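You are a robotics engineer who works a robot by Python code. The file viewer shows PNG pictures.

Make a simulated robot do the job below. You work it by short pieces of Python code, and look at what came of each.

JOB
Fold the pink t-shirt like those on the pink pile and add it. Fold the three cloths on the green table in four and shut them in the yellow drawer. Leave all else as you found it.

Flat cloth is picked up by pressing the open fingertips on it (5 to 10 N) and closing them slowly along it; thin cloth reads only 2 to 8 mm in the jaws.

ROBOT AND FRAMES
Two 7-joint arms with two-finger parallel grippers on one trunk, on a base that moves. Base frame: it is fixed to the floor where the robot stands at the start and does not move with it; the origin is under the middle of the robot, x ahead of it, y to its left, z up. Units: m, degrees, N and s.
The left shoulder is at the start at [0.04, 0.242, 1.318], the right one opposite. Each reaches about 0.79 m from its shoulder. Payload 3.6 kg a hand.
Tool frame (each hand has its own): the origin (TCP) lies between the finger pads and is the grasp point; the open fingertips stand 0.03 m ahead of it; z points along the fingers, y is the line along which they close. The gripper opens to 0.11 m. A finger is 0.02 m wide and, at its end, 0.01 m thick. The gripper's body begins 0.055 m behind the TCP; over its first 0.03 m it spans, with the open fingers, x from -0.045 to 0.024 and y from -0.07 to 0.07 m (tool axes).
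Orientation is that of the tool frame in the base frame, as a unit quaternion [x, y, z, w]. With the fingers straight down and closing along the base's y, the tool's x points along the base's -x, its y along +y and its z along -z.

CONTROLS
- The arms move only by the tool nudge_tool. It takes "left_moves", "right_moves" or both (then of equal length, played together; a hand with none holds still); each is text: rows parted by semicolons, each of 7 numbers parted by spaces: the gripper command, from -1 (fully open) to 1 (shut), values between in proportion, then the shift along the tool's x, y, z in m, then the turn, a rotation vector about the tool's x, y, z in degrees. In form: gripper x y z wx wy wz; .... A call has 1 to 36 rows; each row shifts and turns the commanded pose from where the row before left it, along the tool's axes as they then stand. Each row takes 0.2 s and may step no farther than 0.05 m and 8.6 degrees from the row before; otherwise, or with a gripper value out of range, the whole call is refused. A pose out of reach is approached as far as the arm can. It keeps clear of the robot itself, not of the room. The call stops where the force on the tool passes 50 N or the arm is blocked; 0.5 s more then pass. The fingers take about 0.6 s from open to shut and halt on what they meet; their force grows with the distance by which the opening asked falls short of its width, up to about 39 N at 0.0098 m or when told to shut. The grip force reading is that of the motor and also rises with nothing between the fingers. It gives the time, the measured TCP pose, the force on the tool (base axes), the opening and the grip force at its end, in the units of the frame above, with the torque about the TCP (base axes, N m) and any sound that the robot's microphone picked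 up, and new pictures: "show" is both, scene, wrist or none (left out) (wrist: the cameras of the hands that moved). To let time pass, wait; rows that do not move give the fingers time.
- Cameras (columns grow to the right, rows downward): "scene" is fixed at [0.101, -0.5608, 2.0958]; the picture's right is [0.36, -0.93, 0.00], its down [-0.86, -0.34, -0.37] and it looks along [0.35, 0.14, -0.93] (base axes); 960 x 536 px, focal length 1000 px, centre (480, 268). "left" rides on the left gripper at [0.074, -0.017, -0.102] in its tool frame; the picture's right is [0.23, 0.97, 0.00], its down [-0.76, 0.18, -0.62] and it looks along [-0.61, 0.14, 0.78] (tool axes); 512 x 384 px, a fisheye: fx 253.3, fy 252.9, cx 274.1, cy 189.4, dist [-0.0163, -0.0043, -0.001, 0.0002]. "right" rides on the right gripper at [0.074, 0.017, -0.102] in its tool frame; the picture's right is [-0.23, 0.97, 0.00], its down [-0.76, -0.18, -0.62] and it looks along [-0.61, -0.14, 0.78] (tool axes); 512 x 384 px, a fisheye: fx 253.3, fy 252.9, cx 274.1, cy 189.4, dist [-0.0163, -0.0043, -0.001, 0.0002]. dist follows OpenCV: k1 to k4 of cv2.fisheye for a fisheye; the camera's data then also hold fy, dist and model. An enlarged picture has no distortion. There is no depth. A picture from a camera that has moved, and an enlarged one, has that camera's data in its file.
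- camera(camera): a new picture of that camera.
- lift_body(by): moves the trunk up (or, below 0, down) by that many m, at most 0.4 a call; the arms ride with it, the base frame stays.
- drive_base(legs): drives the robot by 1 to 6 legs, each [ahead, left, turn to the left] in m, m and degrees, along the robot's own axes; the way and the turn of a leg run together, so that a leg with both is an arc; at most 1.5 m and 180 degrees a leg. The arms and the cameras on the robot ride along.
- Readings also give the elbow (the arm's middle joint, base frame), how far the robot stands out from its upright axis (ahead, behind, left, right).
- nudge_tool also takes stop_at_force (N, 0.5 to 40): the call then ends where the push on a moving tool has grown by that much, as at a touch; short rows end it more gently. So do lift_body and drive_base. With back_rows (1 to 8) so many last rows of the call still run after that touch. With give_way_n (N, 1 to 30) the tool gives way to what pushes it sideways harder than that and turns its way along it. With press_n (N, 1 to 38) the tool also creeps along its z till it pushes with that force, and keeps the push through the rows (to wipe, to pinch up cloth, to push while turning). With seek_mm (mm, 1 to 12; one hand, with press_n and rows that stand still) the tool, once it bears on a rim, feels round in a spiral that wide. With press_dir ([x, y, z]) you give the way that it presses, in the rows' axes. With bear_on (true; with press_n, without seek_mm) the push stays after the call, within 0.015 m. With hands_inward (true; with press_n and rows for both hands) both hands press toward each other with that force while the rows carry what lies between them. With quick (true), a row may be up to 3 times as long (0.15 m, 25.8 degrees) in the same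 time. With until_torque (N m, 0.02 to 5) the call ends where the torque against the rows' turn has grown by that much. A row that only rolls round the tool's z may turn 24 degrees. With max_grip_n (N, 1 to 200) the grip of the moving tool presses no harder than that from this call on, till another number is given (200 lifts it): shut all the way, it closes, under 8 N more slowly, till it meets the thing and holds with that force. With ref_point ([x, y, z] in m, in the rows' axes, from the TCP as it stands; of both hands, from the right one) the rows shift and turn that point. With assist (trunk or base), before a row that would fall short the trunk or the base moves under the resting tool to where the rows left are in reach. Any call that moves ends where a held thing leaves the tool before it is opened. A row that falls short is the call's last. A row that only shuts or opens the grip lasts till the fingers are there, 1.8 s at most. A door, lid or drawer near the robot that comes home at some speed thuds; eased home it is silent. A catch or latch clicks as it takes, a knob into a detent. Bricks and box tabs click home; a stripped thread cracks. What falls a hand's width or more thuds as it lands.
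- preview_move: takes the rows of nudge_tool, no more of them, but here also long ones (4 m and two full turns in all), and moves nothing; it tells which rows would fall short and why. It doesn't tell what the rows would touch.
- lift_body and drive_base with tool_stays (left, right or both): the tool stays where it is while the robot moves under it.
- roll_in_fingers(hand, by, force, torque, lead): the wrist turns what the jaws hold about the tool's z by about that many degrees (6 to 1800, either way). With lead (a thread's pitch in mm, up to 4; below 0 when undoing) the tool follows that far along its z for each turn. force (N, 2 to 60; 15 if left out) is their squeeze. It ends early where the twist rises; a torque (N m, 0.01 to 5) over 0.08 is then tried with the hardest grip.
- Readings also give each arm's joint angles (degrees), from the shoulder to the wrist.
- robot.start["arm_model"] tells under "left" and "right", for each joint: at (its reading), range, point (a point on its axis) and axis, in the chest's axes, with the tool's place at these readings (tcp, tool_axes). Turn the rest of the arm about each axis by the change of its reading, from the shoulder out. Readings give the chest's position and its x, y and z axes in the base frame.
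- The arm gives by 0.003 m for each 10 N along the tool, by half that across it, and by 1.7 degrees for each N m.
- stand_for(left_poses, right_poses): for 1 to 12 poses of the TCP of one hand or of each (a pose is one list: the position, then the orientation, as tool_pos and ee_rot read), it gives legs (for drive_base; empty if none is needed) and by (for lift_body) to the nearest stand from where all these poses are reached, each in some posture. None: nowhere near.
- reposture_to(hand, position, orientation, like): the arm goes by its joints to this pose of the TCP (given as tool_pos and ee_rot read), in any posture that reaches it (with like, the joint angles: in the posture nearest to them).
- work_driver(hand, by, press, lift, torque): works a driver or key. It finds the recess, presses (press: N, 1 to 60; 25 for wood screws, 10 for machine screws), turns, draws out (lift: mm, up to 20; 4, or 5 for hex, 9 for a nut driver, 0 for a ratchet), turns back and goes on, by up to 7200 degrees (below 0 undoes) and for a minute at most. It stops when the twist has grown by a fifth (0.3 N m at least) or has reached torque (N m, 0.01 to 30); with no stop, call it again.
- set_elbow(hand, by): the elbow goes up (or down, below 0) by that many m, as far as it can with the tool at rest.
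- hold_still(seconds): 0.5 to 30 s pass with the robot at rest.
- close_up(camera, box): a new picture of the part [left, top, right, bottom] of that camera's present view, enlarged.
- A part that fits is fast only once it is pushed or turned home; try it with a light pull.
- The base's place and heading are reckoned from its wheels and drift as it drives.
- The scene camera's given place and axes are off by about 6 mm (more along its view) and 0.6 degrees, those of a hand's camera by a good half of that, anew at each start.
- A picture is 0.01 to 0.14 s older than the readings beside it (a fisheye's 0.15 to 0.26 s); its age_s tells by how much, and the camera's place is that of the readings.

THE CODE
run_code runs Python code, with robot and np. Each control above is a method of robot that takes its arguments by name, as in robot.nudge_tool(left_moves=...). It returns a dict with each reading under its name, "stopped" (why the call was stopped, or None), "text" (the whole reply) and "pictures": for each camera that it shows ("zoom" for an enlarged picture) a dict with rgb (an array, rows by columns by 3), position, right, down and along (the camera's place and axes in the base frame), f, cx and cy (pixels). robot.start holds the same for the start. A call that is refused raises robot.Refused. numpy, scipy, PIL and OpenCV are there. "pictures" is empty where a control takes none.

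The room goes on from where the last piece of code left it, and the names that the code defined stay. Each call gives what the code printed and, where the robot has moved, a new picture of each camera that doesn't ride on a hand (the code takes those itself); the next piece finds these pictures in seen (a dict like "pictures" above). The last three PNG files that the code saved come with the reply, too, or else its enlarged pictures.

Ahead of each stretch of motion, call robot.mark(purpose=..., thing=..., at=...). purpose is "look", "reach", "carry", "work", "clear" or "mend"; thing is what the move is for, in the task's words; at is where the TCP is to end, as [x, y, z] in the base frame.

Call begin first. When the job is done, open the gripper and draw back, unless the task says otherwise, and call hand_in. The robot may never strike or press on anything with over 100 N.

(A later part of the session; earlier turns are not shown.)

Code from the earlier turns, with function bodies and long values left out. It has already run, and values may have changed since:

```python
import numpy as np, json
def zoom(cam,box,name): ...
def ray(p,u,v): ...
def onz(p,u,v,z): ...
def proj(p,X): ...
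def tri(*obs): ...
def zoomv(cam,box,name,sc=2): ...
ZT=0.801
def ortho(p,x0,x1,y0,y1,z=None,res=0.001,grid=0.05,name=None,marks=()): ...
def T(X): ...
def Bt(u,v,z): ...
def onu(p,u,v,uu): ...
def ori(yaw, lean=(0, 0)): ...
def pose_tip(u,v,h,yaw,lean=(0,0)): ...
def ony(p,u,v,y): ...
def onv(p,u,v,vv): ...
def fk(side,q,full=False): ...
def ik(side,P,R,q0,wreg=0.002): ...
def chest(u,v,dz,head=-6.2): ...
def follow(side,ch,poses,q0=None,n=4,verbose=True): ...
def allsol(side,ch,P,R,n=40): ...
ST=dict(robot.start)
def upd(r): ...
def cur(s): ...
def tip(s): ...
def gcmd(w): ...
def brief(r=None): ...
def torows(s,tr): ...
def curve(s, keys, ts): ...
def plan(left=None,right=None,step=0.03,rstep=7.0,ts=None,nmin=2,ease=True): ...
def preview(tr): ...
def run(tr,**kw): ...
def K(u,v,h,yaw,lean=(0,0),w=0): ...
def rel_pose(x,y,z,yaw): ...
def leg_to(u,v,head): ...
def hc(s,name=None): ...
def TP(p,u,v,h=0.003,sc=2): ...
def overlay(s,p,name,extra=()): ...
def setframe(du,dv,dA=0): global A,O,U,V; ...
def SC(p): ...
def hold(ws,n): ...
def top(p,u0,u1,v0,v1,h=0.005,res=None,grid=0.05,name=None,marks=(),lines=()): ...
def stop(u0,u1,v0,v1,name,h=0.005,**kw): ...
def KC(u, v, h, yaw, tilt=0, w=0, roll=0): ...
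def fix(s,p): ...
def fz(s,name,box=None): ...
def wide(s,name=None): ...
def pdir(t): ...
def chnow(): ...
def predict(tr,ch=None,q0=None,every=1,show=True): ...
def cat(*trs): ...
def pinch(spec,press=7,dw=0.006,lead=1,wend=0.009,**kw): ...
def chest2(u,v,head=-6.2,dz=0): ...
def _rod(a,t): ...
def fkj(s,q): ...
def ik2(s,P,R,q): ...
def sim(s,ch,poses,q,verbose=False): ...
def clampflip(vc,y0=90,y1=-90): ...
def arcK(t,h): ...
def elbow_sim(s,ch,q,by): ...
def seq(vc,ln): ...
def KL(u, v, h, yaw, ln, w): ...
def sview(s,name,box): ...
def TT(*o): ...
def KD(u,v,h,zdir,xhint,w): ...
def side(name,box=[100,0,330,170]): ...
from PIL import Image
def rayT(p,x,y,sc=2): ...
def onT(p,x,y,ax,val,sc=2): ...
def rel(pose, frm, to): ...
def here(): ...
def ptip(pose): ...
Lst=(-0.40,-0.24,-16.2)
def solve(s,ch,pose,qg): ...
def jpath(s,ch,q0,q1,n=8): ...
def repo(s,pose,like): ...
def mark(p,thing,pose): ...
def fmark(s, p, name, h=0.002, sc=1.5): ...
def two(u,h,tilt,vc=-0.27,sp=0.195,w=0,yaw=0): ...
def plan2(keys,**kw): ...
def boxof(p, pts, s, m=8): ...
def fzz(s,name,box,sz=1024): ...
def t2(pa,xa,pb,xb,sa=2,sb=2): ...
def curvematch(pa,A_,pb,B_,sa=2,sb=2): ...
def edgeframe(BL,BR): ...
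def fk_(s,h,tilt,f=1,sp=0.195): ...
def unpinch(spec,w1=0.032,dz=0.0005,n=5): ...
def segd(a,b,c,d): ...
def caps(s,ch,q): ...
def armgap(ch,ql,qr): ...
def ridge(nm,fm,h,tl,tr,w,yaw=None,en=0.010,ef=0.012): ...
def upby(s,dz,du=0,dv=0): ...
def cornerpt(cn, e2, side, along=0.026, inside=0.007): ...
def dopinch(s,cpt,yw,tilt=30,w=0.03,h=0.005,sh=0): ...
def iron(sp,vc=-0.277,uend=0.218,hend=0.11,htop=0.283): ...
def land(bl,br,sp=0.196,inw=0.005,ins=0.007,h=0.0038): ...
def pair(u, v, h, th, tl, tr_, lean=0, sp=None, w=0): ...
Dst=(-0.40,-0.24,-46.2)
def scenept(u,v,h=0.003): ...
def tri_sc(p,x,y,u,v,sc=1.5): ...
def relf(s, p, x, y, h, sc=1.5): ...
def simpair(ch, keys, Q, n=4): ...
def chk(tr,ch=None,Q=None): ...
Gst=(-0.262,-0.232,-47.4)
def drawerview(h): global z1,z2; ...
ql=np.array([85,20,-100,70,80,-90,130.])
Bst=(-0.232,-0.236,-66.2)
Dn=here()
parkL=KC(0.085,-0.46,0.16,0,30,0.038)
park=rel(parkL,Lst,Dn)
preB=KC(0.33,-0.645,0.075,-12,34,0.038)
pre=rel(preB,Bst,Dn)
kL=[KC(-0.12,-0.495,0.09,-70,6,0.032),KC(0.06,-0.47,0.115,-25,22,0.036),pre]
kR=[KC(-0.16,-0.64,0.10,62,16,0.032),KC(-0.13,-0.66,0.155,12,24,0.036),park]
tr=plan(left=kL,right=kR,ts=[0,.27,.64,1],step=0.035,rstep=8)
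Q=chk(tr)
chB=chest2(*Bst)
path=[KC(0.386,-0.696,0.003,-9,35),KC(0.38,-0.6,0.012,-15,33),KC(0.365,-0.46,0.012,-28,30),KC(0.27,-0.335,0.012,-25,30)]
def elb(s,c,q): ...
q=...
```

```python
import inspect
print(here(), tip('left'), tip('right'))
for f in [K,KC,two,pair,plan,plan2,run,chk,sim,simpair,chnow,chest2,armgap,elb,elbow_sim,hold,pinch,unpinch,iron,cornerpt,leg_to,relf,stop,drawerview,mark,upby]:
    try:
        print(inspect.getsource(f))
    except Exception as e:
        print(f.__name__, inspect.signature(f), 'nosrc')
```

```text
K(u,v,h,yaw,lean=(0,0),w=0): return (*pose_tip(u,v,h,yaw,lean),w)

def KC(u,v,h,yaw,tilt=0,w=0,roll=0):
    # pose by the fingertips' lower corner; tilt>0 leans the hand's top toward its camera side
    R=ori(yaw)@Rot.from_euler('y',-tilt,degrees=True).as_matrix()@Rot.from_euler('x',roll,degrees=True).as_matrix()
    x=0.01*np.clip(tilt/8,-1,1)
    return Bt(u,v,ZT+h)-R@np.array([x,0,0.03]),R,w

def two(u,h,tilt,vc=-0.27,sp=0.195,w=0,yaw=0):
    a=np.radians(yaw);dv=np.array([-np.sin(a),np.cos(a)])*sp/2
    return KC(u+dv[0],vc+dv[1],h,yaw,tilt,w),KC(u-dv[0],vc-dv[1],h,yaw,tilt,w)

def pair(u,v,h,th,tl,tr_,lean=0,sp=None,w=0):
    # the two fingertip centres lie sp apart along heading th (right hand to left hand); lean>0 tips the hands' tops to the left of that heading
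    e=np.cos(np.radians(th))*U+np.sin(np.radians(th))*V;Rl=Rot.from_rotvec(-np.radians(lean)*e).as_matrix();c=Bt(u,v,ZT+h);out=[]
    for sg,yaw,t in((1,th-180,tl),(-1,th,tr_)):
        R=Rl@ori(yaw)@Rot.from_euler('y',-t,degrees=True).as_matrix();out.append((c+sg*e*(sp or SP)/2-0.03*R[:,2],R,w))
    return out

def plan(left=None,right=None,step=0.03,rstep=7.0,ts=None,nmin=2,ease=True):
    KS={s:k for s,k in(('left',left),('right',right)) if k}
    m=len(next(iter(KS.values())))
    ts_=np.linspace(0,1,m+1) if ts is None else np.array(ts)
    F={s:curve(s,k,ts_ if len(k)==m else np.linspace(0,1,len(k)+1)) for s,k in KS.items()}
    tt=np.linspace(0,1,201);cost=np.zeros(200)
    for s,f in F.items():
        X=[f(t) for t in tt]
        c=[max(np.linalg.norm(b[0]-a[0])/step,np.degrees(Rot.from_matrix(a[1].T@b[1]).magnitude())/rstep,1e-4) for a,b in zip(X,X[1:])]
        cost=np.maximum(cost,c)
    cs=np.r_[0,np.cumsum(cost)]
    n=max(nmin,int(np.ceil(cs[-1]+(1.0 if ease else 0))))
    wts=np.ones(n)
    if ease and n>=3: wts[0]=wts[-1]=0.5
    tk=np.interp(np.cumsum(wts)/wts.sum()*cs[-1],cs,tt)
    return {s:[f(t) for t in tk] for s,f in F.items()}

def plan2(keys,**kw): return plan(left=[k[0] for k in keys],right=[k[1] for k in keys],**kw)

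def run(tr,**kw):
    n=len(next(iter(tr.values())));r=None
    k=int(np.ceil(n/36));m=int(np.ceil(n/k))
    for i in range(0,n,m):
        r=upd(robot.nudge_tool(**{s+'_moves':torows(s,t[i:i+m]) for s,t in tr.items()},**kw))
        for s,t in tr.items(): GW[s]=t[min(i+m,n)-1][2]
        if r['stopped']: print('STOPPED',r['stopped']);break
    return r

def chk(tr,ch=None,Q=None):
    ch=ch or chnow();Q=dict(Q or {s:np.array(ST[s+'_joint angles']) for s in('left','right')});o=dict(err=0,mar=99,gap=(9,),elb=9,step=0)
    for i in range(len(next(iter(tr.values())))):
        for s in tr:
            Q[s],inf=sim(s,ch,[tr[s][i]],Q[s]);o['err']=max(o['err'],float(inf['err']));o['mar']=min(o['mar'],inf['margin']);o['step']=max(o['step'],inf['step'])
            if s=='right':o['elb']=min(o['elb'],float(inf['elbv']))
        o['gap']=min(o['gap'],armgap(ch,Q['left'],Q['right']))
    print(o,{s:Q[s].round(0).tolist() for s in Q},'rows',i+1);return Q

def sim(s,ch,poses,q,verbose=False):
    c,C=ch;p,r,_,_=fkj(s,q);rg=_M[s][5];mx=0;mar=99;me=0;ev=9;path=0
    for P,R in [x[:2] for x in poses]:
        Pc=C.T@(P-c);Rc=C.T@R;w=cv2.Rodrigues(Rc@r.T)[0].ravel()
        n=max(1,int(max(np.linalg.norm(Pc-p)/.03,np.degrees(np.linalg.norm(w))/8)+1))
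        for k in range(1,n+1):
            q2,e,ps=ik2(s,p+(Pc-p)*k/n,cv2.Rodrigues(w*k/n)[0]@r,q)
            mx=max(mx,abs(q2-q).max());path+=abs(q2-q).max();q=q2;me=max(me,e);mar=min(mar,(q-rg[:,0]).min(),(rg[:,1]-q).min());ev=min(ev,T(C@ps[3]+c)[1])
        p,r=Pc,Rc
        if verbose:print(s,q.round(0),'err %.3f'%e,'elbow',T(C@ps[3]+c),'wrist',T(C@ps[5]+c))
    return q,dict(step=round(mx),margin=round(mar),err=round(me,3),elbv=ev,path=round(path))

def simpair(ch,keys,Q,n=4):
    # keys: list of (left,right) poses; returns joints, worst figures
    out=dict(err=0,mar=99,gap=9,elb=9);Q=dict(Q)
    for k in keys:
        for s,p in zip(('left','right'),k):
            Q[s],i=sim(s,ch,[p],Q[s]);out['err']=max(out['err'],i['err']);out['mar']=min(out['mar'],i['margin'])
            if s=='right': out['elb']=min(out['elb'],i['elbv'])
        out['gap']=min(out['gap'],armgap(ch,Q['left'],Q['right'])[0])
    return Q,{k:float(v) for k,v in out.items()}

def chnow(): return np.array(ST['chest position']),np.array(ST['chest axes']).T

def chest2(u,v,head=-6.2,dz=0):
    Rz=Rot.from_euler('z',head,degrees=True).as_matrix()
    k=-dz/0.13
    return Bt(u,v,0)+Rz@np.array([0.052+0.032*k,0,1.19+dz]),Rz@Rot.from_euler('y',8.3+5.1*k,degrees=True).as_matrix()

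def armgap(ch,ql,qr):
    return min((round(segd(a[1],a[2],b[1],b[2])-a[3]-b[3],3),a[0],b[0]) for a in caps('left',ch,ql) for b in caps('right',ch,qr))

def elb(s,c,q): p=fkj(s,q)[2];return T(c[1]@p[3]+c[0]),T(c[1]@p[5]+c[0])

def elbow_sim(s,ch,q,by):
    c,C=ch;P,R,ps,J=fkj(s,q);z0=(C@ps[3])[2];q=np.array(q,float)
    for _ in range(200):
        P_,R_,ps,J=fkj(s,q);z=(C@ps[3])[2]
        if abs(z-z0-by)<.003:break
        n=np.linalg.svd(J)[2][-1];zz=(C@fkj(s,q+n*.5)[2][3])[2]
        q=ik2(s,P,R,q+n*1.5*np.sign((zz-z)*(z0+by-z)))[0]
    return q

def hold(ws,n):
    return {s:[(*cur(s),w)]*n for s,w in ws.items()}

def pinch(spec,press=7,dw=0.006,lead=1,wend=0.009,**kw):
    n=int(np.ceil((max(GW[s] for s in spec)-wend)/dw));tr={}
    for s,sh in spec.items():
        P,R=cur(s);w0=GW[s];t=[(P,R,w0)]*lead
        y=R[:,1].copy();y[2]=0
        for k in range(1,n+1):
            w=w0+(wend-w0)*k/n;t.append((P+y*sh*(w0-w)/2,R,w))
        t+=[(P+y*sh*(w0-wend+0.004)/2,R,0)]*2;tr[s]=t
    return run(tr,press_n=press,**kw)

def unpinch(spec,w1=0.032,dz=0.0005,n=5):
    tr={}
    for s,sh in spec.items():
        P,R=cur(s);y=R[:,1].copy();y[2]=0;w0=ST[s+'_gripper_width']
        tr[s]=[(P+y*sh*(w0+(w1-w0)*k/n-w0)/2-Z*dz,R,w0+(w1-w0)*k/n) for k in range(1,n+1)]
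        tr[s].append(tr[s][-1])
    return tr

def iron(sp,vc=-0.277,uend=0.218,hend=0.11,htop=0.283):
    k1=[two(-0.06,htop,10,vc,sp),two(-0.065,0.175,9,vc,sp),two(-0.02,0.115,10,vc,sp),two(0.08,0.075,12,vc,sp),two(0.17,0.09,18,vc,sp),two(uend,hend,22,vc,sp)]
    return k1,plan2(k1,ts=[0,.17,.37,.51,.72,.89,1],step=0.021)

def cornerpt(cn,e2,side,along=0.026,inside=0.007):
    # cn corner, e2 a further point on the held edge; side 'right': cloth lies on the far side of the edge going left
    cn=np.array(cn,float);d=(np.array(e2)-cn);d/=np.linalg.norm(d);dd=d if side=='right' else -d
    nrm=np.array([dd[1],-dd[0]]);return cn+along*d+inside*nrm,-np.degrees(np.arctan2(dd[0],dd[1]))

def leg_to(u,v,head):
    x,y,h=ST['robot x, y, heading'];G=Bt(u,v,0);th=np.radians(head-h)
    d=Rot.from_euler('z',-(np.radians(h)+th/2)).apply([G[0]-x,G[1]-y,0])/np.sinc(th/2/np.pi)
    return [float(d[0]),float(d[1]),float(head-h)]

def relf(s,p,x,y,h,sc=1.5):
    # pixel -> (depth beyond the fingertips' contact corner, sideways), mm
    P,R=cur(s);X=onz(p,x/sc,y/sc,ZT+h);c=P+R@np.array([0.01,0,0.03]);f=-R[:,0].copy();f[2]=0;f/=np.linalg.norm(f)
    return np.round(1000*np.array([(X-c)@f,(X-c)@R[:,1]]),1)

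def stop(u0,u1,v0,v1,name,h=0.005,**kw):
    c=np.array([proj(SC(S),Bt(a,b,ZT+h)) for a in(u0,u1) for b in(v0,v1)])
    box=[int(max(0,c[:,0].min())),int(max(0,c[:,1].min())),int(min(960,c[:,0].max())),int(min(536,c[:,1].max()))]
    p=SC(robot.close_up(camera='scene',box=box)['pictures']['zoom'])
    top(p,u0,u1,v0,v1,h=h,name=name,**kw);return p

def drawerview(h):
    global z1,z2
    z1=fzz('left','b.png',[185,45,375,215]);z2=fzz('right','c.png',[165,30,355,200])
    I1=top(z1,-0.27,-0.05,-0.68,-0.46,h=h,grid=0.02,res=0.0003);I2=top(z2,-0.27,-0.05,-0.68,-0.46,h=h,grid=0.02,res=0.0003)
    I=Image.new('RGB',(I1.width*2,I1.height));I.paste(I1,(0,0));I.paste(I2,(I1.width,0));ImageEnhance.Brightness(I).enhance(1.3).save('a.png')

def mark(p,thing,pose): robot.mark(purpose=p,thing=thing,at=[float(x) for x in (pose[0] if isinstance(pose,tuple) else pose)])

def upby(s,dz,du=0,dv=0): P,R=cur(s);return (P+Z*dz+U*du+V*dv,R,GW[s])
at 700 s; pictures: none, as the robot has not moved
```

```python
print(here(), tip('left'), tip('right'))
print({k:ST[k] for k in ST if 'elbow' in k or 'chest' in k or 'stands' in k})
def show_pose(p):
    P,R=p[:2];return T(P+0.03*R[:,2]).round(3), R.round(2).tolist(), p[2]
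print(show_pose(pre),show_pose(park))
for s in tr:
    print(s,[tuple(np.round(T(x[0]+.03*x[1][:,2]),3)) for x in tr[s]])
p=stop(-0.05,0.6,-0.9,0.02,'a.png')
```

```text
(np.float64(-0.40032682014732063), np.float64(-0.2359520825071586), -46.0) [-0.171 -0.506  0.005] [-0.17  -0.626  0.005]
{'left_elbow': [0.451, -0.348, 1.1151], 'right_elbow': [-0.068, -0.673, 0.9681], 'stands out': [0.51, 0.32, 0.3, 0.46], 'chest position': [0.0729, -0.2645, 1.1856], 'chest axes': [[0.6884, -0.7099, -0.1488], [0.7179, 0.6961, 0.0001], [0.1035, -0.1069, 0.9889]]}
(array([ 0.277, -0.425,  0.882]), [[-0.83, -0.03, 0.56], [-0.03, 1.0, 0.02], [-0.56, 0.0, -0.83]], 0.038) (array([-0.081, -0.672,  0.966]), [[-0.7, 0.59, 0.4], [0.51, 0.81, -0.29], [-0.5, 0.0, -0.87]], 0.038)
left [(np.float64(-0.167), np.float64(-0.506), np.float64(0.822)), (np.float64(-0.155), np.float64(-0.506), np.float64(0.852)), (np.float64(-0.139), np.float64(-0.504), np.float64(0.876)), (np.float64(-0.119), np.float64(-0.502), np.float64(0.891)), (np.float64(-0.099), np.float64(-0.5), np.float64(0.898)), (np.float64(-0.074), np.float64(-0.496), np.float64(0.905)), (np.float64(-0.044), np.float64(-0.492), np.float64(0.91)), (np.float64(-0.012), np.float64(-0.487), np.float64(0.915)), (np.float64(0.022), np.float64(-0.482), np.float64(0.918)), (np.float64(0.055), np.float64(-0.476), np.float64(0.92)), (np.float64(0.089), np.float64(-0.47), np.float64(0.919)), (np.float64(0.124), np.float64(-0.463), np.float64(0.916)), (np.float64(0.159), np.float64(-0.455), np.float64(0.911)), (np.float64(0.193), np.float64(-0.447), np.float64(0.904)), (np.float64(0.227), np.float64(-0.438), np.float64(0.896)), (np.float64(0.26), np.float64(-0.429), np.float64(0.887)), (np.float64(0.277), np.float64(-0.425), np.float64(0.882))]
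right [(np.float64(-0.168), np.float64(-0.626), np.float64(0.823)), (np.float64(-0.165), np.float64(-0.627), np.float64(0.855)), (np.float64(-0.161), np.float64(-0.629), np.float64(0.882)), (np.float64(-0.156), np.float64(-0.631), np.float64(0.903)), (np.float64(-0.152), np.float64(-0.634), np.float64(0.916)), (np.float64(-0.147), np.float64(-0.638), np.float64(0.928)), (np.float64(-0.141), np.float64(-0.643), np.float64(0.938)), (np.float64(-0.135), np.float64(-0.648), np.float64(0.947)), (np.float64(-0.13), np.float64(-0.653), np.float64(0.955)), (np.float64(-0.124), np.float64(-0.657), np.float64(0.959)), (np.float64(-0.117), np.float64(-0.66), np.float64(0.961)), (np.float64(-0.111), np.float64(-0.663), np.float64(0.963)), (np.float64(-0.104), np.float64(-0.666), np.float64(0.964)), (np.float64(-0.097), np.float64(-0.668), np.float64(0.965)), (np.float64(-0.091), np.float64(-0.67), np.float64(0.966)), (np.float64(-0.084), np.float64(-0.672), np.float64(0.966)), (np.float64(-0.081), np.float64(-0.672), np.float64(0.966))]
at 700 s; pictures: a.png
```

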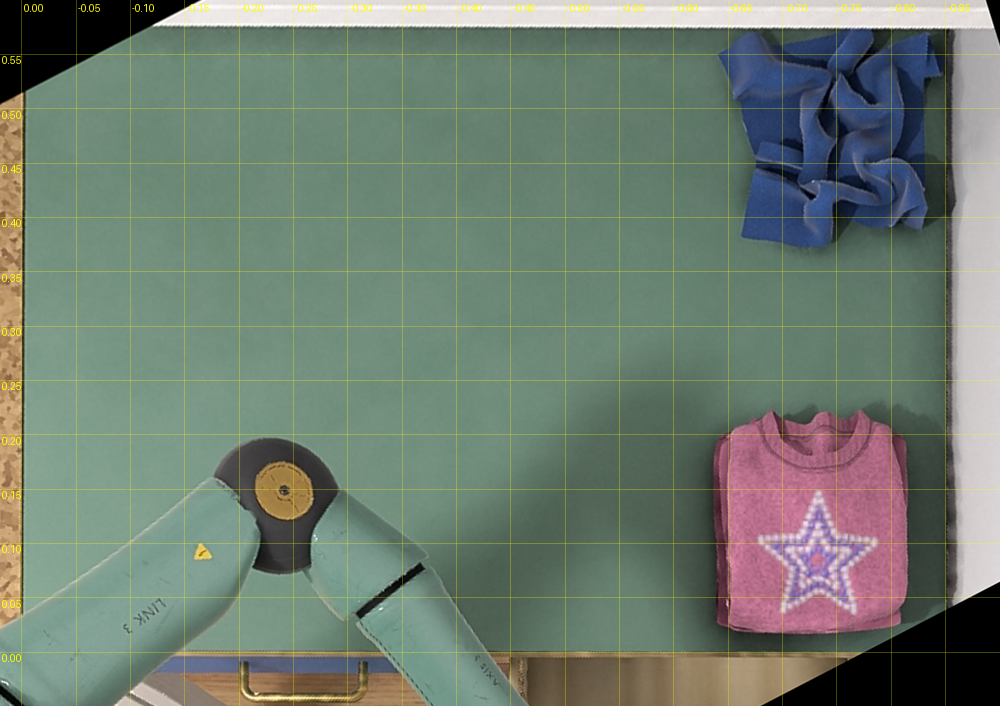

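```python
ql=np.array(ST['left_joint angles']);ch0=chnow()
print(ch0[0],chest2(*Dst)[0], chest2(*Dst,dz=-0.004)[0])
chB=chest2(*Bst,dz=-0.004);chL=chest2(*Lst,dz=-0.004)
pk=KC(0.386,-0.696,0.003,-9,35,0.04)
for by in (0,-0.04,-0.07,-0.1):
    q=ql.copy()
    zs=[]
    for x in tr['left']:
        q,i=sim('left',ch0,[x],q);zs.append(elb('left',ch0,q)[0])
    if by: q=elbow_sim('left',ch0,q,by)
    print(by,'at pre',q.round(0),elb('left',ch0,q)[0].round(3),'max on way',np.round(zs[int(np.argmax([z[2] for z in zs]))],3))
    print('   ridden',elb('left',chB,q))
    q,i=sim('left',chB,[KC(0.386,-0.696,0.014,-9,35,0.04),pk],q);print('   pick',q.round(0),elb('left',chB,q),i)
    for k in [(0.38,-0.6,-15),(0.365,-0.46,-28),(0.27,-0.335,-25)]:
        q,i=sim('left',chB,[KC(k[0],k[1],0.012,k[2],35)],q);print('   drag',q.round(0),elb('left',chB,q)[0].round(3),i)
```

```text
[ 0.0729 -0.2645  1.1856] [ 0.07057918 -0.26529107  1.19      ] [ 0.07126068 -0.26600173  1.186     ]
0 at pre [ 101.   29. -117.   79.   87.  -86.  134.] [ 0.114 -0.181  1.182] max on way [ 0.107 -0.195  1.218]
   ridden (array([ 0.269, -0.36 ,  1.183]), array([ 0.216, -0.619,  1.065]))
   pick [  85.   11. -113.   31.   86.  -70.  108.] (array([ 0.193, -0.421,  1.101]), array([ 0.269, -0.678,  0.99 ])) {'step': 16, 'margin': 29, 'err': np.float64(0.0), 'elbv': np.float64(-0.421), 'path': 48}
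   drag [  95.   36. -120.   79.   74.  -73.  128.] [ 0.289 -0.325  1.152] {'step': 18, 'margin': 27, 'err': np.float64(0.0), 'elbv': np.float64(-0.393), 'path': 48}
   drag [  99.   64. -128.  112.   52.  -71.  127.] [ 0.327 -0.178  1.167] {'step': 9, 'margin': 19, 'err': np.float64(0.0), 'elbv': np.float64(-0.297), 'path': 34}
   drag [  92.   79. -134.  140.   39.  -91.  148.] [ 0.314 -0.093  1.154] {'step': 5, 'margin': 4, 'err': np.float64(0.0), 'elbv': np.float64(-0.162), 'path': 28}
-0.04 at pre [  91.   32. -101.   79.   82.  -97.  133.] [ 0.115 -0.166  1.142] max on way [ 0.107 -0.195  1.218]
   ridden (array([ 0.275, -0.347,  1.143]), array([ 0.216, -0.619,  1.065]))
   pick [ 82.  12. -99.  31.  75. -74. 107.] (array([ 0.194, -0.416,  1.089]), array([ 0.269, -0.678,  0.99 ])) {'step': 16, 'margin': 29, 'err': np.float64(0.0), 'elbv': np.float64(-0.416), 'path': 48}
   drag [  85.   40. -103.   79.   69.  -82.  125.] [ 0.292 -0.306  1.116] {'step': 18, 'margin': 44, 'err': np.float64(0.0), 'elbv': np.float64(-0.383), 'path': 48}
   drag [  83.   68. -108.  112.   53.  -76.  122.] [ 0.323 -0.158  1.137] {'step': 9, 'margin': 32, 'err': np.float64(0.0), 'elbv': np.float64(-0.277), 'path': 34}
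   drag [  74.   81. -115.  140.   40.  -92.  144.] [ 0.308 -0.08   1.142] {'step': 5, 'margin': 4, 'err': np.float64(0.0), 'elbv': np.float64(-0.143), 'path': 28}
-0.07 at pre [  84.   33.  -88.   79.   77. -103.  131.] [ 0.111 -0.16   1.113] max on way [ 0.107 -0.195  1.218]
   ridden (array([ 0.273, -0.339,  1.114]), array([ 0.216, -0.619,  1.065]))
   pick [ 79.  12. -89.  31.  67. -76. 106.] (array([ 0.193, -0.414,  1.081]), array([ 0.269, -0.678,  0.99 ])) {'step': 16, 'margin': 29, 'err': np.float64(0.0), 'elbv': np.float64(-0.414), 'path': 48}
   drag [ 77.  40. -91.  79.  66. -88. 122.] [ 0.289 -0.296  1.09 ] {'step': 18, 'margin': 45, 'err': np.float64(0.0), 'elbv': np.float64(-0.377), 'path': 48}
   drag [ 72.  68. -94. 112.  53. -79. 118.] [ 0.319 -0.147  1.119] {'step': 9, 'margin': 32, 'err': np.float64(0.0), 'elbv': np.float64(-0.265), 'path': 34}
   drag [  62.   82. -101.  140.   40.  -93.  143.] [ 0.305 -0.073  1.135] {'step': 5, 'margin': 4, 'err': np.float64(0.0), 'elbv': np.float64(-0.133), 'path': 28}
-0.1 at pre [  76.   32.  -76.   79.   73. -110.  129.] [ 0.103 -0.158  1.083] max on way [ 0.107 -0.195  1.218]
   ridden (array([ 0.266, -0.335,  1.084]), array([ 0.216, -0.619,  1.065]))
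   pick [ 77.  12. -79.  31.  59. -79. 105.] (array([ 0.19 , -0.412,  1.072]), array([ 0.269, -0.678,  0.99 ])) {'step': 16, 'margin': 29, 'err': np.float64(0.0), 'elbv': np.float64(-0.412), 'path': 48}
   drag [ 70.  40. -78.  79.  62. -92. 119.] [ 0.282 -0.288  1.065] {'step': 18, 'margin': 45, 'err': np.float64(0.0), 'elbv': np.float64(-0.373), 'path': 48}
   drag [ 61.  68. -81. 112.  53. -81. 115.] [ 0.313 -0.139  1.101] {'step': 9, 'margin': 32, 'err': np.float64(0.0), 'elbv': np.float64(-0.257), 'path': 34}
   drag [ 49.  82. -88. 140.  40. -93. 141.] [ 0.302 -0.067  1.129] {'step': 5, 'margin': 4, 'err': np.float64(0.0), 'elbv': np.float64(-0.124), 'path': 28}
at 700 s; pictures: none, as the robot has not moved
```

```python
pp=robot.camera(camera='scene')['pictures']['scene']
Image.fromarray(pp['rgb']).resize((1440,804)).save('a.png')
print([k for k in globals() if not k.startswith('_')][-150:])
```

```text
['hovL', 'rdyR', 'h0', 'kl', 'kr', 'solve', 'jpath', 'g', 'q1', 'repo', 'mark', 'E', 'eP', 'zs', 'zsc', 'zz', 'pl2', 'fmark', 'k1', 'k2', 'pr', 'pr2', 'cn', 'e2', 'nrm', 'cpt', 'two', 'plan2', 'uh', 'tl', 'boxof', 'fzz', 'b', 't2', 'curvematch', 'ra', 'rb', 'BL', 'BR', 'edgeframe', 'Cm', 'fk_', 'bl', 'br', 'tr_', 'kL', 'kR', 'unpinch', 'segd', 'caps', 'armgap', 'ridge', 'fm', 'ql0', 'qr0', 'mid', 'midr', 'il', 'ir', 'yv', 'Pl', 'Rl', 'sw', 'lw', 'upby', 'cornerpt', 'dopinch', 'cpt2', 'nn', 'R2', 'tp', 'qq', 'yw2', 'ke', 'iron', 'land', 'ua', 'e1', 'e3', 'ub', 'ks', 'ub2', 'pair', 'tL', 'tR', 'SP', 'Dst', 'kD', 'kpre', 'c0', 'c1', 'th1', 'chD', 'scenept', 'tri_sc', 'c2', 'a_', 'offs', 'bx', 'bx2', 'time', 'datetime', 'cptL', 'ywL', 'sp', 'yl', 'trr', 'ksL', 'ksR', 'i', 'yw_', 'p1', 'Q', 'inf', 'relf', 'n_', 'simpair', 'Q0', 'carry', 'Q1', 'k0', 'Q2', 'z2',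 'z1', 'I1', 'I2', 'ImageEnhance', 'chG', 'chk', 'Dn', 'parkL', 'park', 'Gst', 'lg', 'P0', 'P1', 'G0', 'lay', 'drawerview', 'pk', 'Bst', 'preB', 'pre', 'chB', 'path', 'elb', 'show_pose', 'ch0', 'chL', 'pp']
at 700 s; pictures: a.png
```

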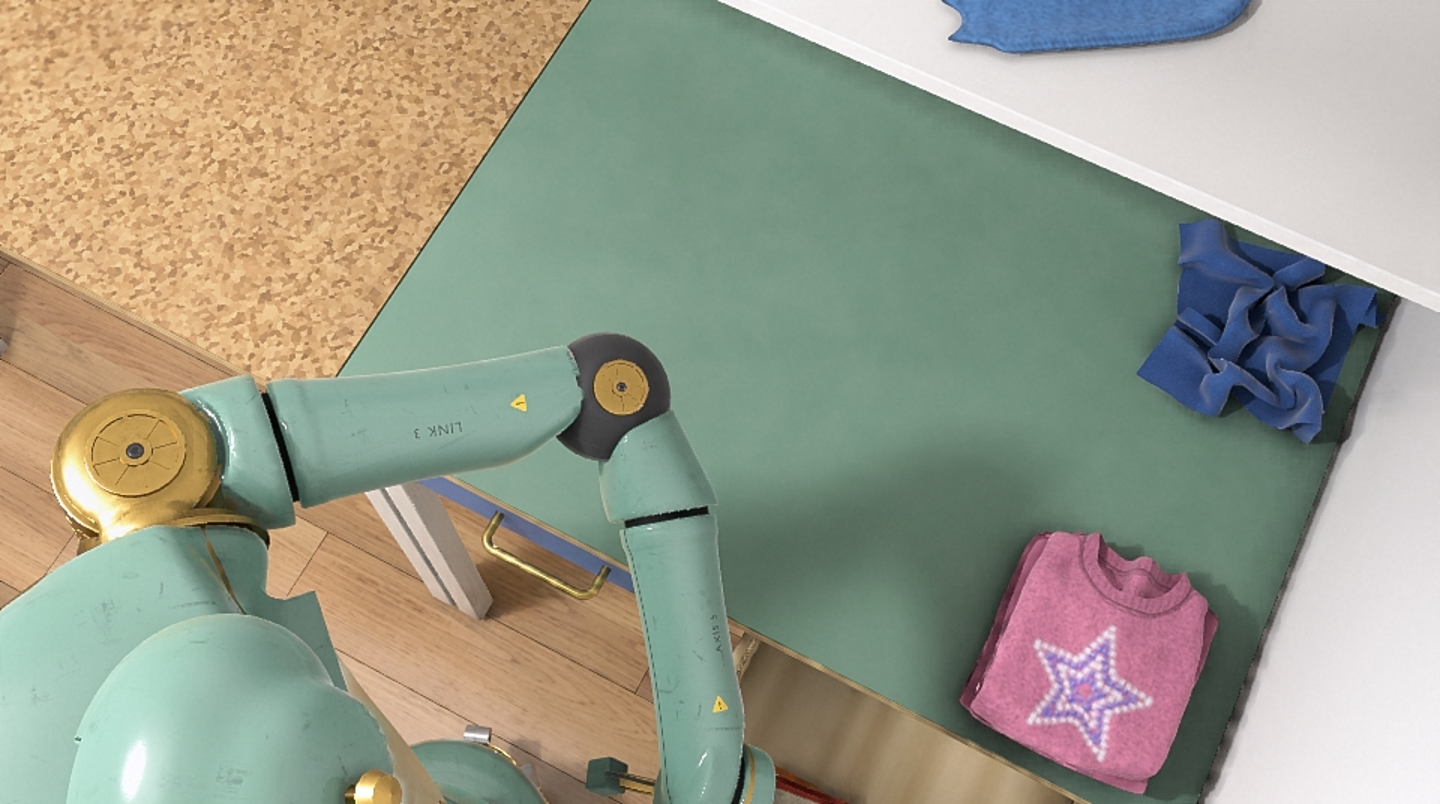

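```python
print(Gst,Bst,Dst,Lst)
mark('clear','gray cloth',pre)
r=run(tr);brief(r) if r else None
print(tip('left'),tip('right'),T(np.array(ST['left_elbow'])),T(np.array(ST['right_elbow'])),ST['left_joint angles'])
```

```text
(-0.262, -0.232, -47.4) (-0.232, -0.236, -66.2) (-0.4, -0.24, -46.2) (-0.4, -0.24, -16.2)
left tip [ 0.276 -0.425  0.082] w 0.0389 gf 0.0 F [0.6, 0.3, -0.2] q [100.9, 29.6, -116.4, 79.6, 86.7, -86.7, 134.3] elb [ 0.114 -0.18   1.181]
right tip [-0.081 -0.672  0.165] w 0.0381 gf 0.1 F [0.1, 0.0, 0.4] q [64.5, 34.0, -55.0, 119.7, 86.6, -122.5, 97.3] elb [-0.416 -0.739  1.044]
t 704.7 base [0.0347, -0.2237, -46.0] chest [0.0732, -0.2646, 1.1856]
[ 0.276 -0.425  0.082] [-0.081 -0.672  0.165] [ 0.114 -0.18   1.181] [-0.416 -0.739  1.044] [100.9, 29.6, -116.4, 79.6, 86.7, -86.7, 134.3]
at 705 s; pictures: scene
```

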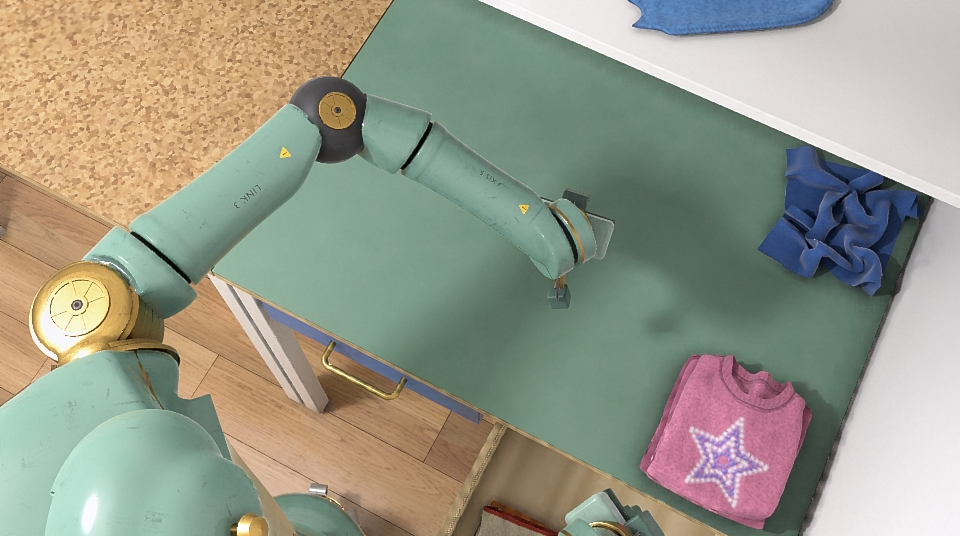

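```python
ql=np.array(ST['left_joint angles']);qr=np.array(ST['right_joint angles'])
ql2=elbow_sim('left',chnow(),ql,-0.07)
for f in (0,.25,.5,.75,1):
    st=np.array(here())*(1-f)+np.array(Bst)*f
    c=chest2(*st,dz=-0.004)
    o=[]
    for s,q in(('left',ql2),('right',qr)):
        P,R,ps,J=fkj(s,q);o+= [s,'tip',T(c[1]@(P+0.03*R[:,2])+c[0]).round(3),'elb',elb(s,c,q)[0].round(3),'wr',elb(s,c,q)[1].round(3)]
    print(f,*o)
print(leg_to(*Bst))
```

```text
0 left tip [ 0.274 -0.424  0.885] elb [ 0.109 -0.158  1.113] wr [ 0.152 -0.44   1.067] right tip [-0.084 -0.67   0.968] elb [-0.418 -0.737  1.045] wr [-0.18  -0.616  1.158]
0.25 left tip [ 0.297 -0.483  0.885] elb [ 0.156 -0.203  1.113] wr [ 0.174 -0.488  1.067] right tip [-0.081 -0.696  0.968] elb [-0.42  -0.734  1.045] wr [-0.172 -0.633  1.158]
0.5 left tip [ 0.315 -0.539  0.885] elb [ 0.199 -0.248  1.113] wr [ 0.192 -0.534  1.067] right tip [-0.081 -0.719  0.968] elb [-0.421 -0.726  1.045] wr [-0.166 -0.648  1.158]
0.75 left tip [ 0.328 -0.594  0.885] elb [ 0.238 -0.294  1.113] wr [ 0.206 -0.578  1.067] right tip [-0.082 -0.738  0.968] elb [-0.422 -0.715  1.045] wr [-0.161 -0.66   1.158]
1 left tip [ 0.336 -0.645  0.885] elb [ 0.273 -0.338  1.113] wr [ 0.216 -0.618  1.067] right tip [-0.085 -0.753  0.968] elb [-0.421 -0.7    1.045] wr [-0.157 -0.668  1.158]
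[0.10902369299513523, 0.1293950191668404, -20.200000000000003]
at 705 s; pictures: none, as the robot has not moved
```

```python
mark('reach','blue cloth',KC(0.386,-0.696,0.014,-9,35,0.04))
r=upd(robot.set_elbow(hand='left',by=-0.07));brief(r)
if T(np.array(ST['left_elbow']))[2]<1.135 and not r['stopped']:
    r=upd(robot.drive_base(legs=[leg_to(*Bst)]));brief(r);print(r['stopped'],here())
    z1=fz('left','b.png')
    p=stop(0.3,0.6,-0.88,-0.55,'a.png')
```

```text
left tip [ 0.276 -0.425  0.082] w 0.0389 gf 0.0 F [0.6, 0.4, -0.1] q [83.2, 32.8, -87.2, 79.4, 77.1, -104.2, 131.3] elb [ 0.11  -0.159  1.11 ]
right tip [-0.081 -0.672  0.165] w 0.0381 gf 0.1 F [0.0, 0.4, 0.2] q [64.5, 34.0, -55.0, 119.7, 86.6, -122.5, 97.3] elb [-0.416 -0.74   1.044]
t 706.0 base [0.0347, -0.2237, -46.0] chest [0.0732, -0.2647, 1.1855]
left tip [ 0.341 -0.644  0.081] w 0.0389 gf 0.1 F [0.4, 0.4, 0.1] q [83.2, 32.6, -87.3, 79.2, 77.0, -104.0, 131.3] elb [ 0.277 -0.337  1.11 ]
right tip [-0.08  -0.752  0.165] w 0.0381 gf 0.1 F [0.2, 0.2, 0.3] q [64.6, 34.0, -55.0, 119.7, 86.7, -122.6, 97.4] elb [-0.416 -0.701  1.044]
t 708.2 base [0.2059, -0.2437, -66.0] chest [0.227, -0.2907, 1.1854]
None (np.float64(-0.22796818800113983), np.float64(-0.2373456120897338), -66.0)
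at 708 s; pictures: scene, b.png, a.png
```

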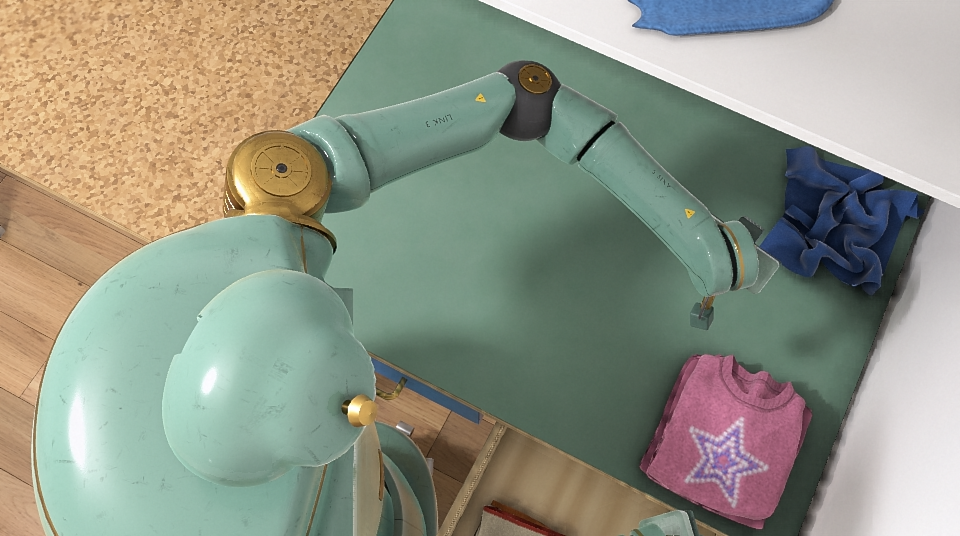

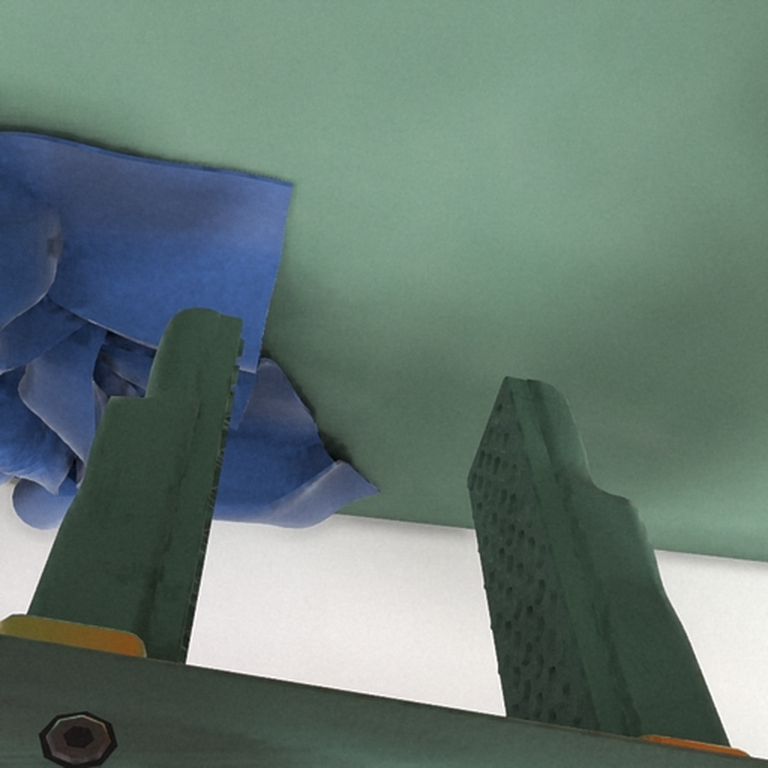

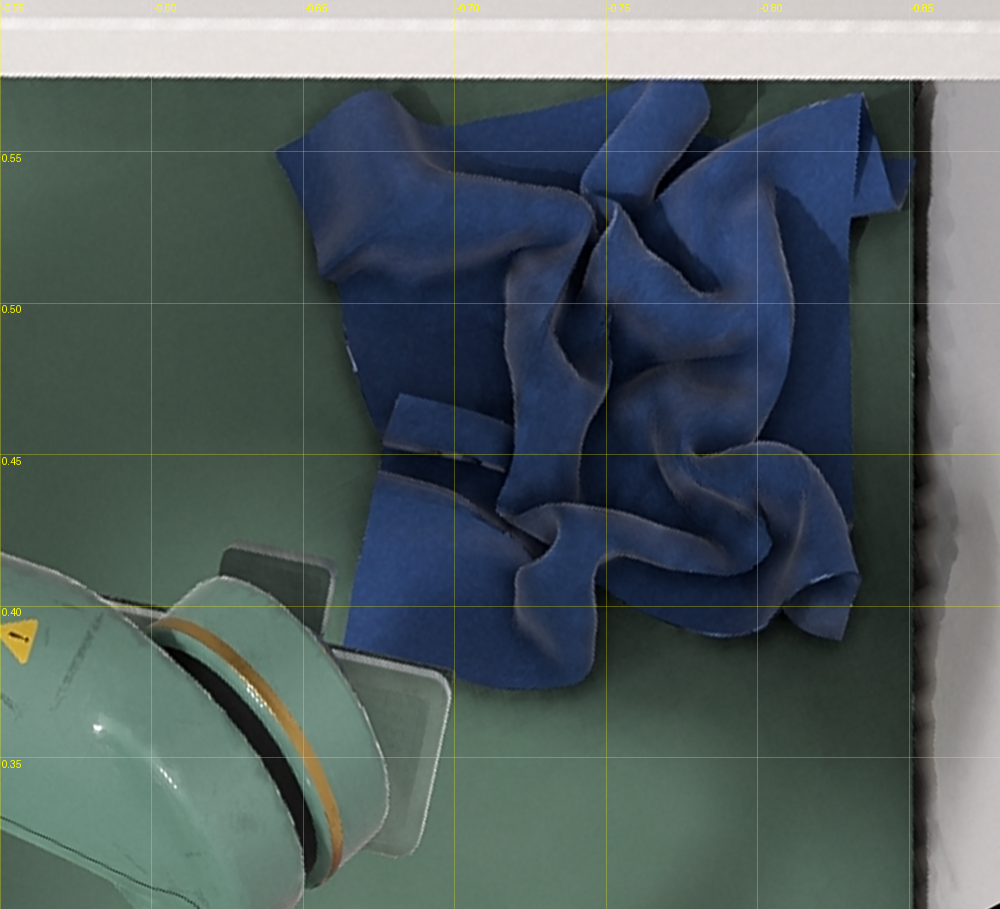

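```python
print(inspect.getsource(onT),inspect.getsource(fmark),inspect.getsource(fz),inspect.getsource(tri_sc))
for h in (0.002,0.006):
    print(h,[onT(z1,x/1.5,y/1.5,h).round(4) if False else T(onz(z1,x/1.5,y/1.5,ZT+h))[:2].round(4).tolist() for x,y in [(292,183),(200,166),(100,148),(20,131),(257,370),(52,297)]])
```

```text
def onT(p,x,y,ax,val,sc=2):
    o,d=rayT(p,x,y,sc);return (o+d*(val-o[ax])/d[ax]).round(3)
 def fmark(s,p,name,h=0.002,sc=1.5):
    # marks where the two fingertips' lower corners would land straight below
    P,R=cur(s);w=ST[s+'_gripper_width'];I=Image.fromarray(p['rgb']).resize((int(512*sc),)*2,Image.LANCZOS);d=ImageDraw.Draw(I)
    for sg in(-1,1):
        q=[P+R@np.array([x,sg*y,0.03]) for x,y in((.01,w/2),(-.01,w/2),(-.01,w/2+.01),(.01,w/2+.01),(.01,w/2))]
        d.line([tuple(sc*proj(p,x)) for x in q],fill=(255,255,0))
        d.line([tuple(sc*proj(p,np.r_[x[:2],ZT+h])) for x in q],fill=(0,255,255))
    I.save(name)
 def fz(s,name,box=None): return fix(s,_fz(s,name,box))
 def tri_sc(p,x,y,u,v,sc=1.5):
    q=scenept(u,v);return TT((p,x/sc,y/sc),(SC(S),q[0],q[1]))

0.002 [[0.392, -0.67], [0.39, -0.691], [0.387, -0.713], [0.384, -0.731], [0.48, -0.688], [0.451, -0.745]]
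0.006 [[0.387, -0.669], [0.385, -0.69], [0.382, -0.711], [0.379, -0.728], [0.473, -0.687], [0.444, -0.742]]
at 708 s; pictures: none, as the robot has not moved
```

```python
cpt,yw=cornerpt((0.390,-0.669),(0.385,-0.713),'left',along=0.032,inside=0.007);print(cpt,yw)
hv=KC(*cpt,0.016,yw,33,0.04)
tr=plan(left=[KC(cpt[0]-0.018,cpt[1]+0.014,0.045,yw-6,34,0.04),hv],step=0.02);chk(tr)
mark('reach','blue cloth',hv)
r=run(tr);brief(r)
z1=fz('left','b.png');fmark('left',z1,'b.png')
```

```text
[ 0.39334213 -0.70158574] -6.483073692897254
{'err': 0, 'mar': 11, 'gap': (np.float64(0.224), 'wrist', 'body'), 'elb': 9, 'step': 17} {'left': [81.0, 3.0, -85.0, 13.0, 70.0, -73.0, 96.0], 'right': [65.0, 34.0, -55.0, 120.0, 87.0, -123.0, 97.0]} rows 7
left tip [ 0.402 -0.702  0.021] w 0.0389 gf 0.1 F [0.8, 0.6, -0.3] q [81.0, 4.2, -84.2, 14.2, 68.6, -73.4, 96.8] elb [ 0.162 -0.439  1.091]
right tip [-0.079 -0.752  0.165] w 0.0381 gf 0.1 F [0.4, 0.2, 0.5] q [64.6, 34.0, -55.0, 119.7, 86.7, -122.6, 97.4] elb [-0.416 -0.701  1.044]
t 710.1 base [0.2059, -0.2436, -66.0] chest [0.2277, -0.2906, 1.1853]
at 710 s; pictures: scene, b.png
```

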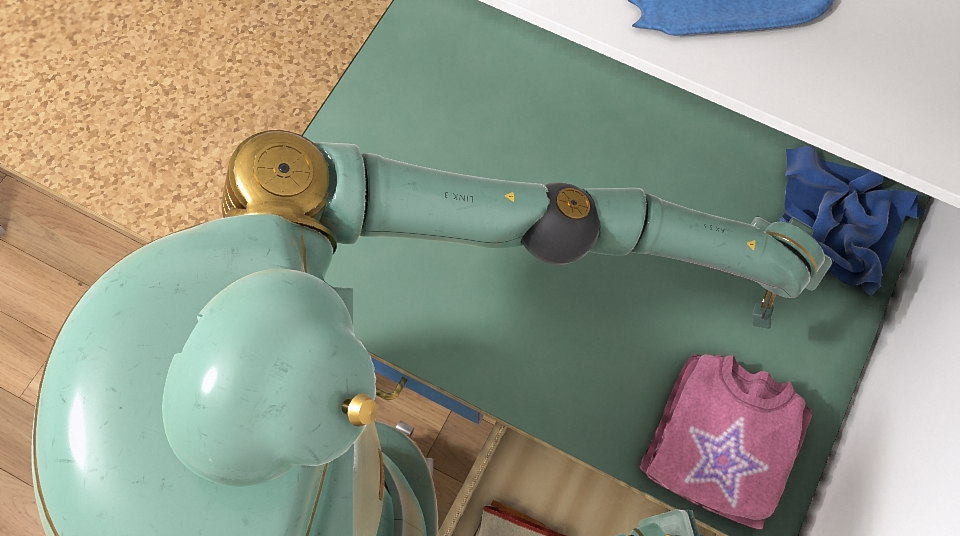

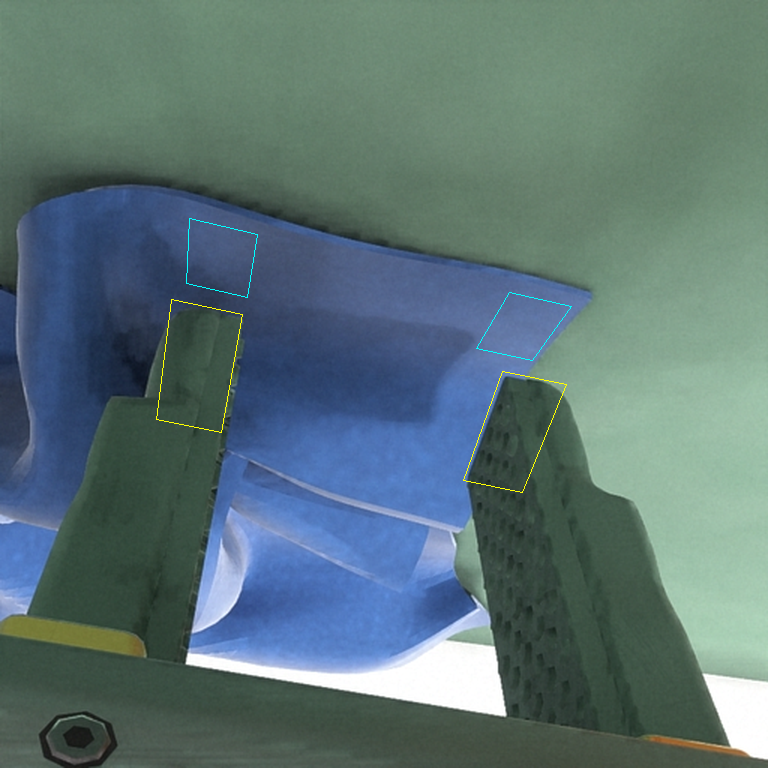

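```python
print([relf('left',z1,x,y,0.002).tolist() for x,y in [(592,293),(520,273),(400,251),(250,210),(190,194)]])
for tl_ in (33,36,38,40):
    tr=plan(left=[KC(cpt[0]+0.0005,cpt[1]-0.0005,0.0,yw,tl_,0.04)],step=0.006);print(tl_);chk(tr)
```

```text
[[-4.3, 30.9], [-5.0, 19.2], [-3.7, 1.3], [-5.0, -21.0], [-5.4, -29.6]]
33
{'err': 0.004, 'mar': 12, 'gap': (np.float64(0.239), 'fore', 'body'), 'elb': 9, 'step': 1} {'left': [79.0, 4.0, -83.0, 14.0, 66.0, -71.0, 97.0], 'right': [65.0, 34.0, -55.0, 120.0, 87.0, -123.0, 97.0]} rows 4
36
{'err': 0.002, 'mar': 10, 'gap': (np.float64(0.232), 'fore', 'body'), 'elb': 9, 'step': 3} {'left': [79.0, 3.0, -86.0, 13.0, 65.0, -70.0, 99.0], 'right': [65.0, 34.0, -55.0, 120.0, 87.0, -123.0, 97.0]} rows 4
38
{'err': 0.001, 'mar': 7, 'gap': (np.float64(0.222), 'fore', 'body'), 'elb': 9, 'step': 3} {'left': [79.0, 1.0, -88.0, 9.0, 64.0, -68.0, 99.0], 'right': [65.0, 34.0, -55.0, 120.0, 87.0, -123.0, 97.0]} rows 4
40
{'err': 0, 'mar': 14, 'gap': (np.float64(0.231), 'fore', 'body'), 'elb': 9, 'step': 4} {'left': [78.0, 4.0, -90.0, 18.0, 62.0, -72.0, 106.0], 'right': [65.0, 34.0, -55.0, 120.0, 87.0, -123.0, 97.0]} rows 4
at 710 s; pictures: none, as the robot has not moved
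```

```python
tl_=41
dn=KC(cpt[0]+0.001,cpt[1]-0.0005,0.003,yw,tl_,0.04)
tr=plan(left=[KC(cpt[0]+0.001,cpt[1]-0.0005,0.010,yw,39.5,0.04),dn],step=0.006,rstep=4);chk(tr)
chk(plan(left=[KC(cpt[0]+0.001,cpt[1]-0.0005,-0.004,yw,tl_,0.04)]))
mark('reach','blue cloth',dn)
r=run(tr);brief(r)
r=run(hold({'left':0.04},2),press_n=8.5,press_dir=pdir(tl_));brief(r)
z1=fz('left','b.png');fmark('left',z1,'b.png')
```

```text
{'err': 0, 'mar': 17, 'gap': (np.float64(0.235), 'fore', 'body'), 'elb': 9, 'step': 6} {'left': [78.0, 6.0, -90.0, 22.0, 61.0, -74.0, 109.0], 'right': [65.0, 34.0, -55.0, 120.0, 87.0, -123.0, 97.0]} rows 4
{'err': 0, 'mar': 12, 'gap': (np.float64(0.224), 'fore', 'body'), 'elb': 9, 'step': 5} {'left': [78.0, 2.0, -90.0, 14.0, 61.0, -69.0, 105.0], 'right': [65.0, 34.0, -55.0, 120.0, 87.0, -123.0, 97.0]} rows 3
left tip [ 0.401 -0.703  0.011] w 0.0389 gf 0.6 F [0.6, -0.7, 3.3] q [78.5, 5.3, -89.7, 20.8, 60.7, -73.8, 108.7] elb [ 0.166 -0.431  1.075]
right tip [-0.08  -0.752  0.166] w 0.0381 gf 0.0 F [0.2, 0.3, 0.6] q [64.6, 34.0, -55.0, 119.7, 86.7, -122.6, 97.4] elb [-0.416 -0.701  1.044]
t 711.2 base [0.2059, -0.2436, -66.0] chest [0.2272, -0.2902, 1.1855]
left tip [ 0.401 -0.703  0.01 ] w 0.0389 gf 0.0 F [1.3, 0.8, 6.8] q [78.4, 4.8, -89.9, 20.0, 60.3, -73.2, 108.7] elb [ 0.162 -0.432  1.075]
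right tip [-0.08  -0.751  0.166] w 0.0381 gf 0.0 F [0.2, 0.3, 0.5] q [64.5, 34.0, -55.0, 119.7, 86.6, -122.6, 97.4] elb [-0.416 -0.701  1.044]
t 711.8 base [0.2059, -0.2436, -66.0] chest [0.2268, -0.2897, 1.1854]
at 712 s; pictures: scene, b.png
```

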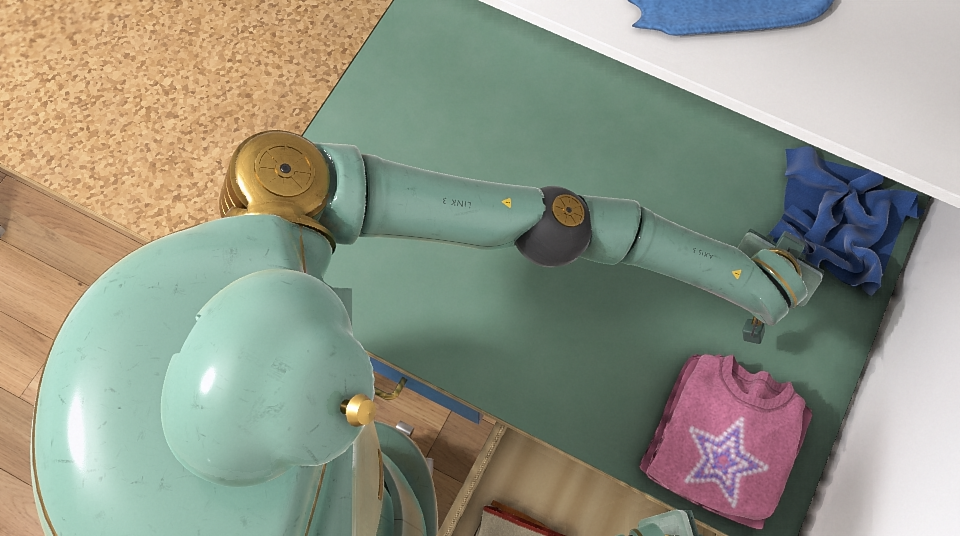

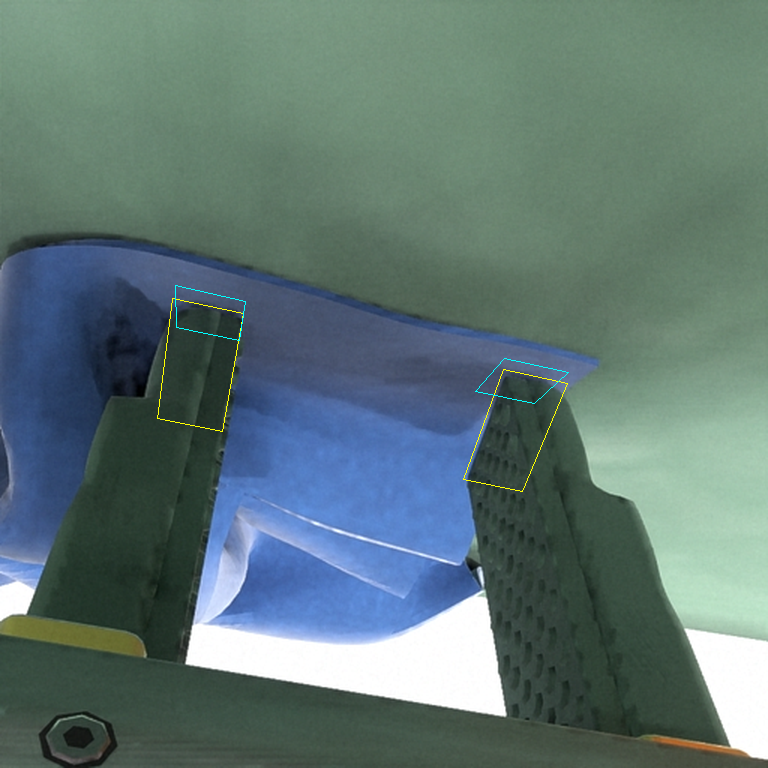

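```python
mark('work','blue cloth',cur('left'))
r=pinch({'left':0},press=8.5,dw=0.005,lead=0,press_dir=pdir(41));brief(r)
z1=fz('left','b.png')
```

```text
left tip [ 0.401 -0.704  0.011] w 0.0025 gf 17.0 F [-0.7, 1.0, 9.2] q [78.3, 4.3, -89.5, 18.9, 59.6, -72.6, 108.0] elb [ 0.16  -0.434  1.074]
right tip [-0.08  -0.751  0.166] w 0.0381 gf 0.1 F [0.3, 0.1, 0.5] q [64.5, 34.0, -55.0, 119.7, 86.7, -122.6, 97.4] elb [-0.416 -0.701  1.044]
t 721.3 base [0.2059, -0.2436, -66.0] chest [0.2268, -0.2896, 1.1853]
at 721 s; pictures: scene, b.png
```

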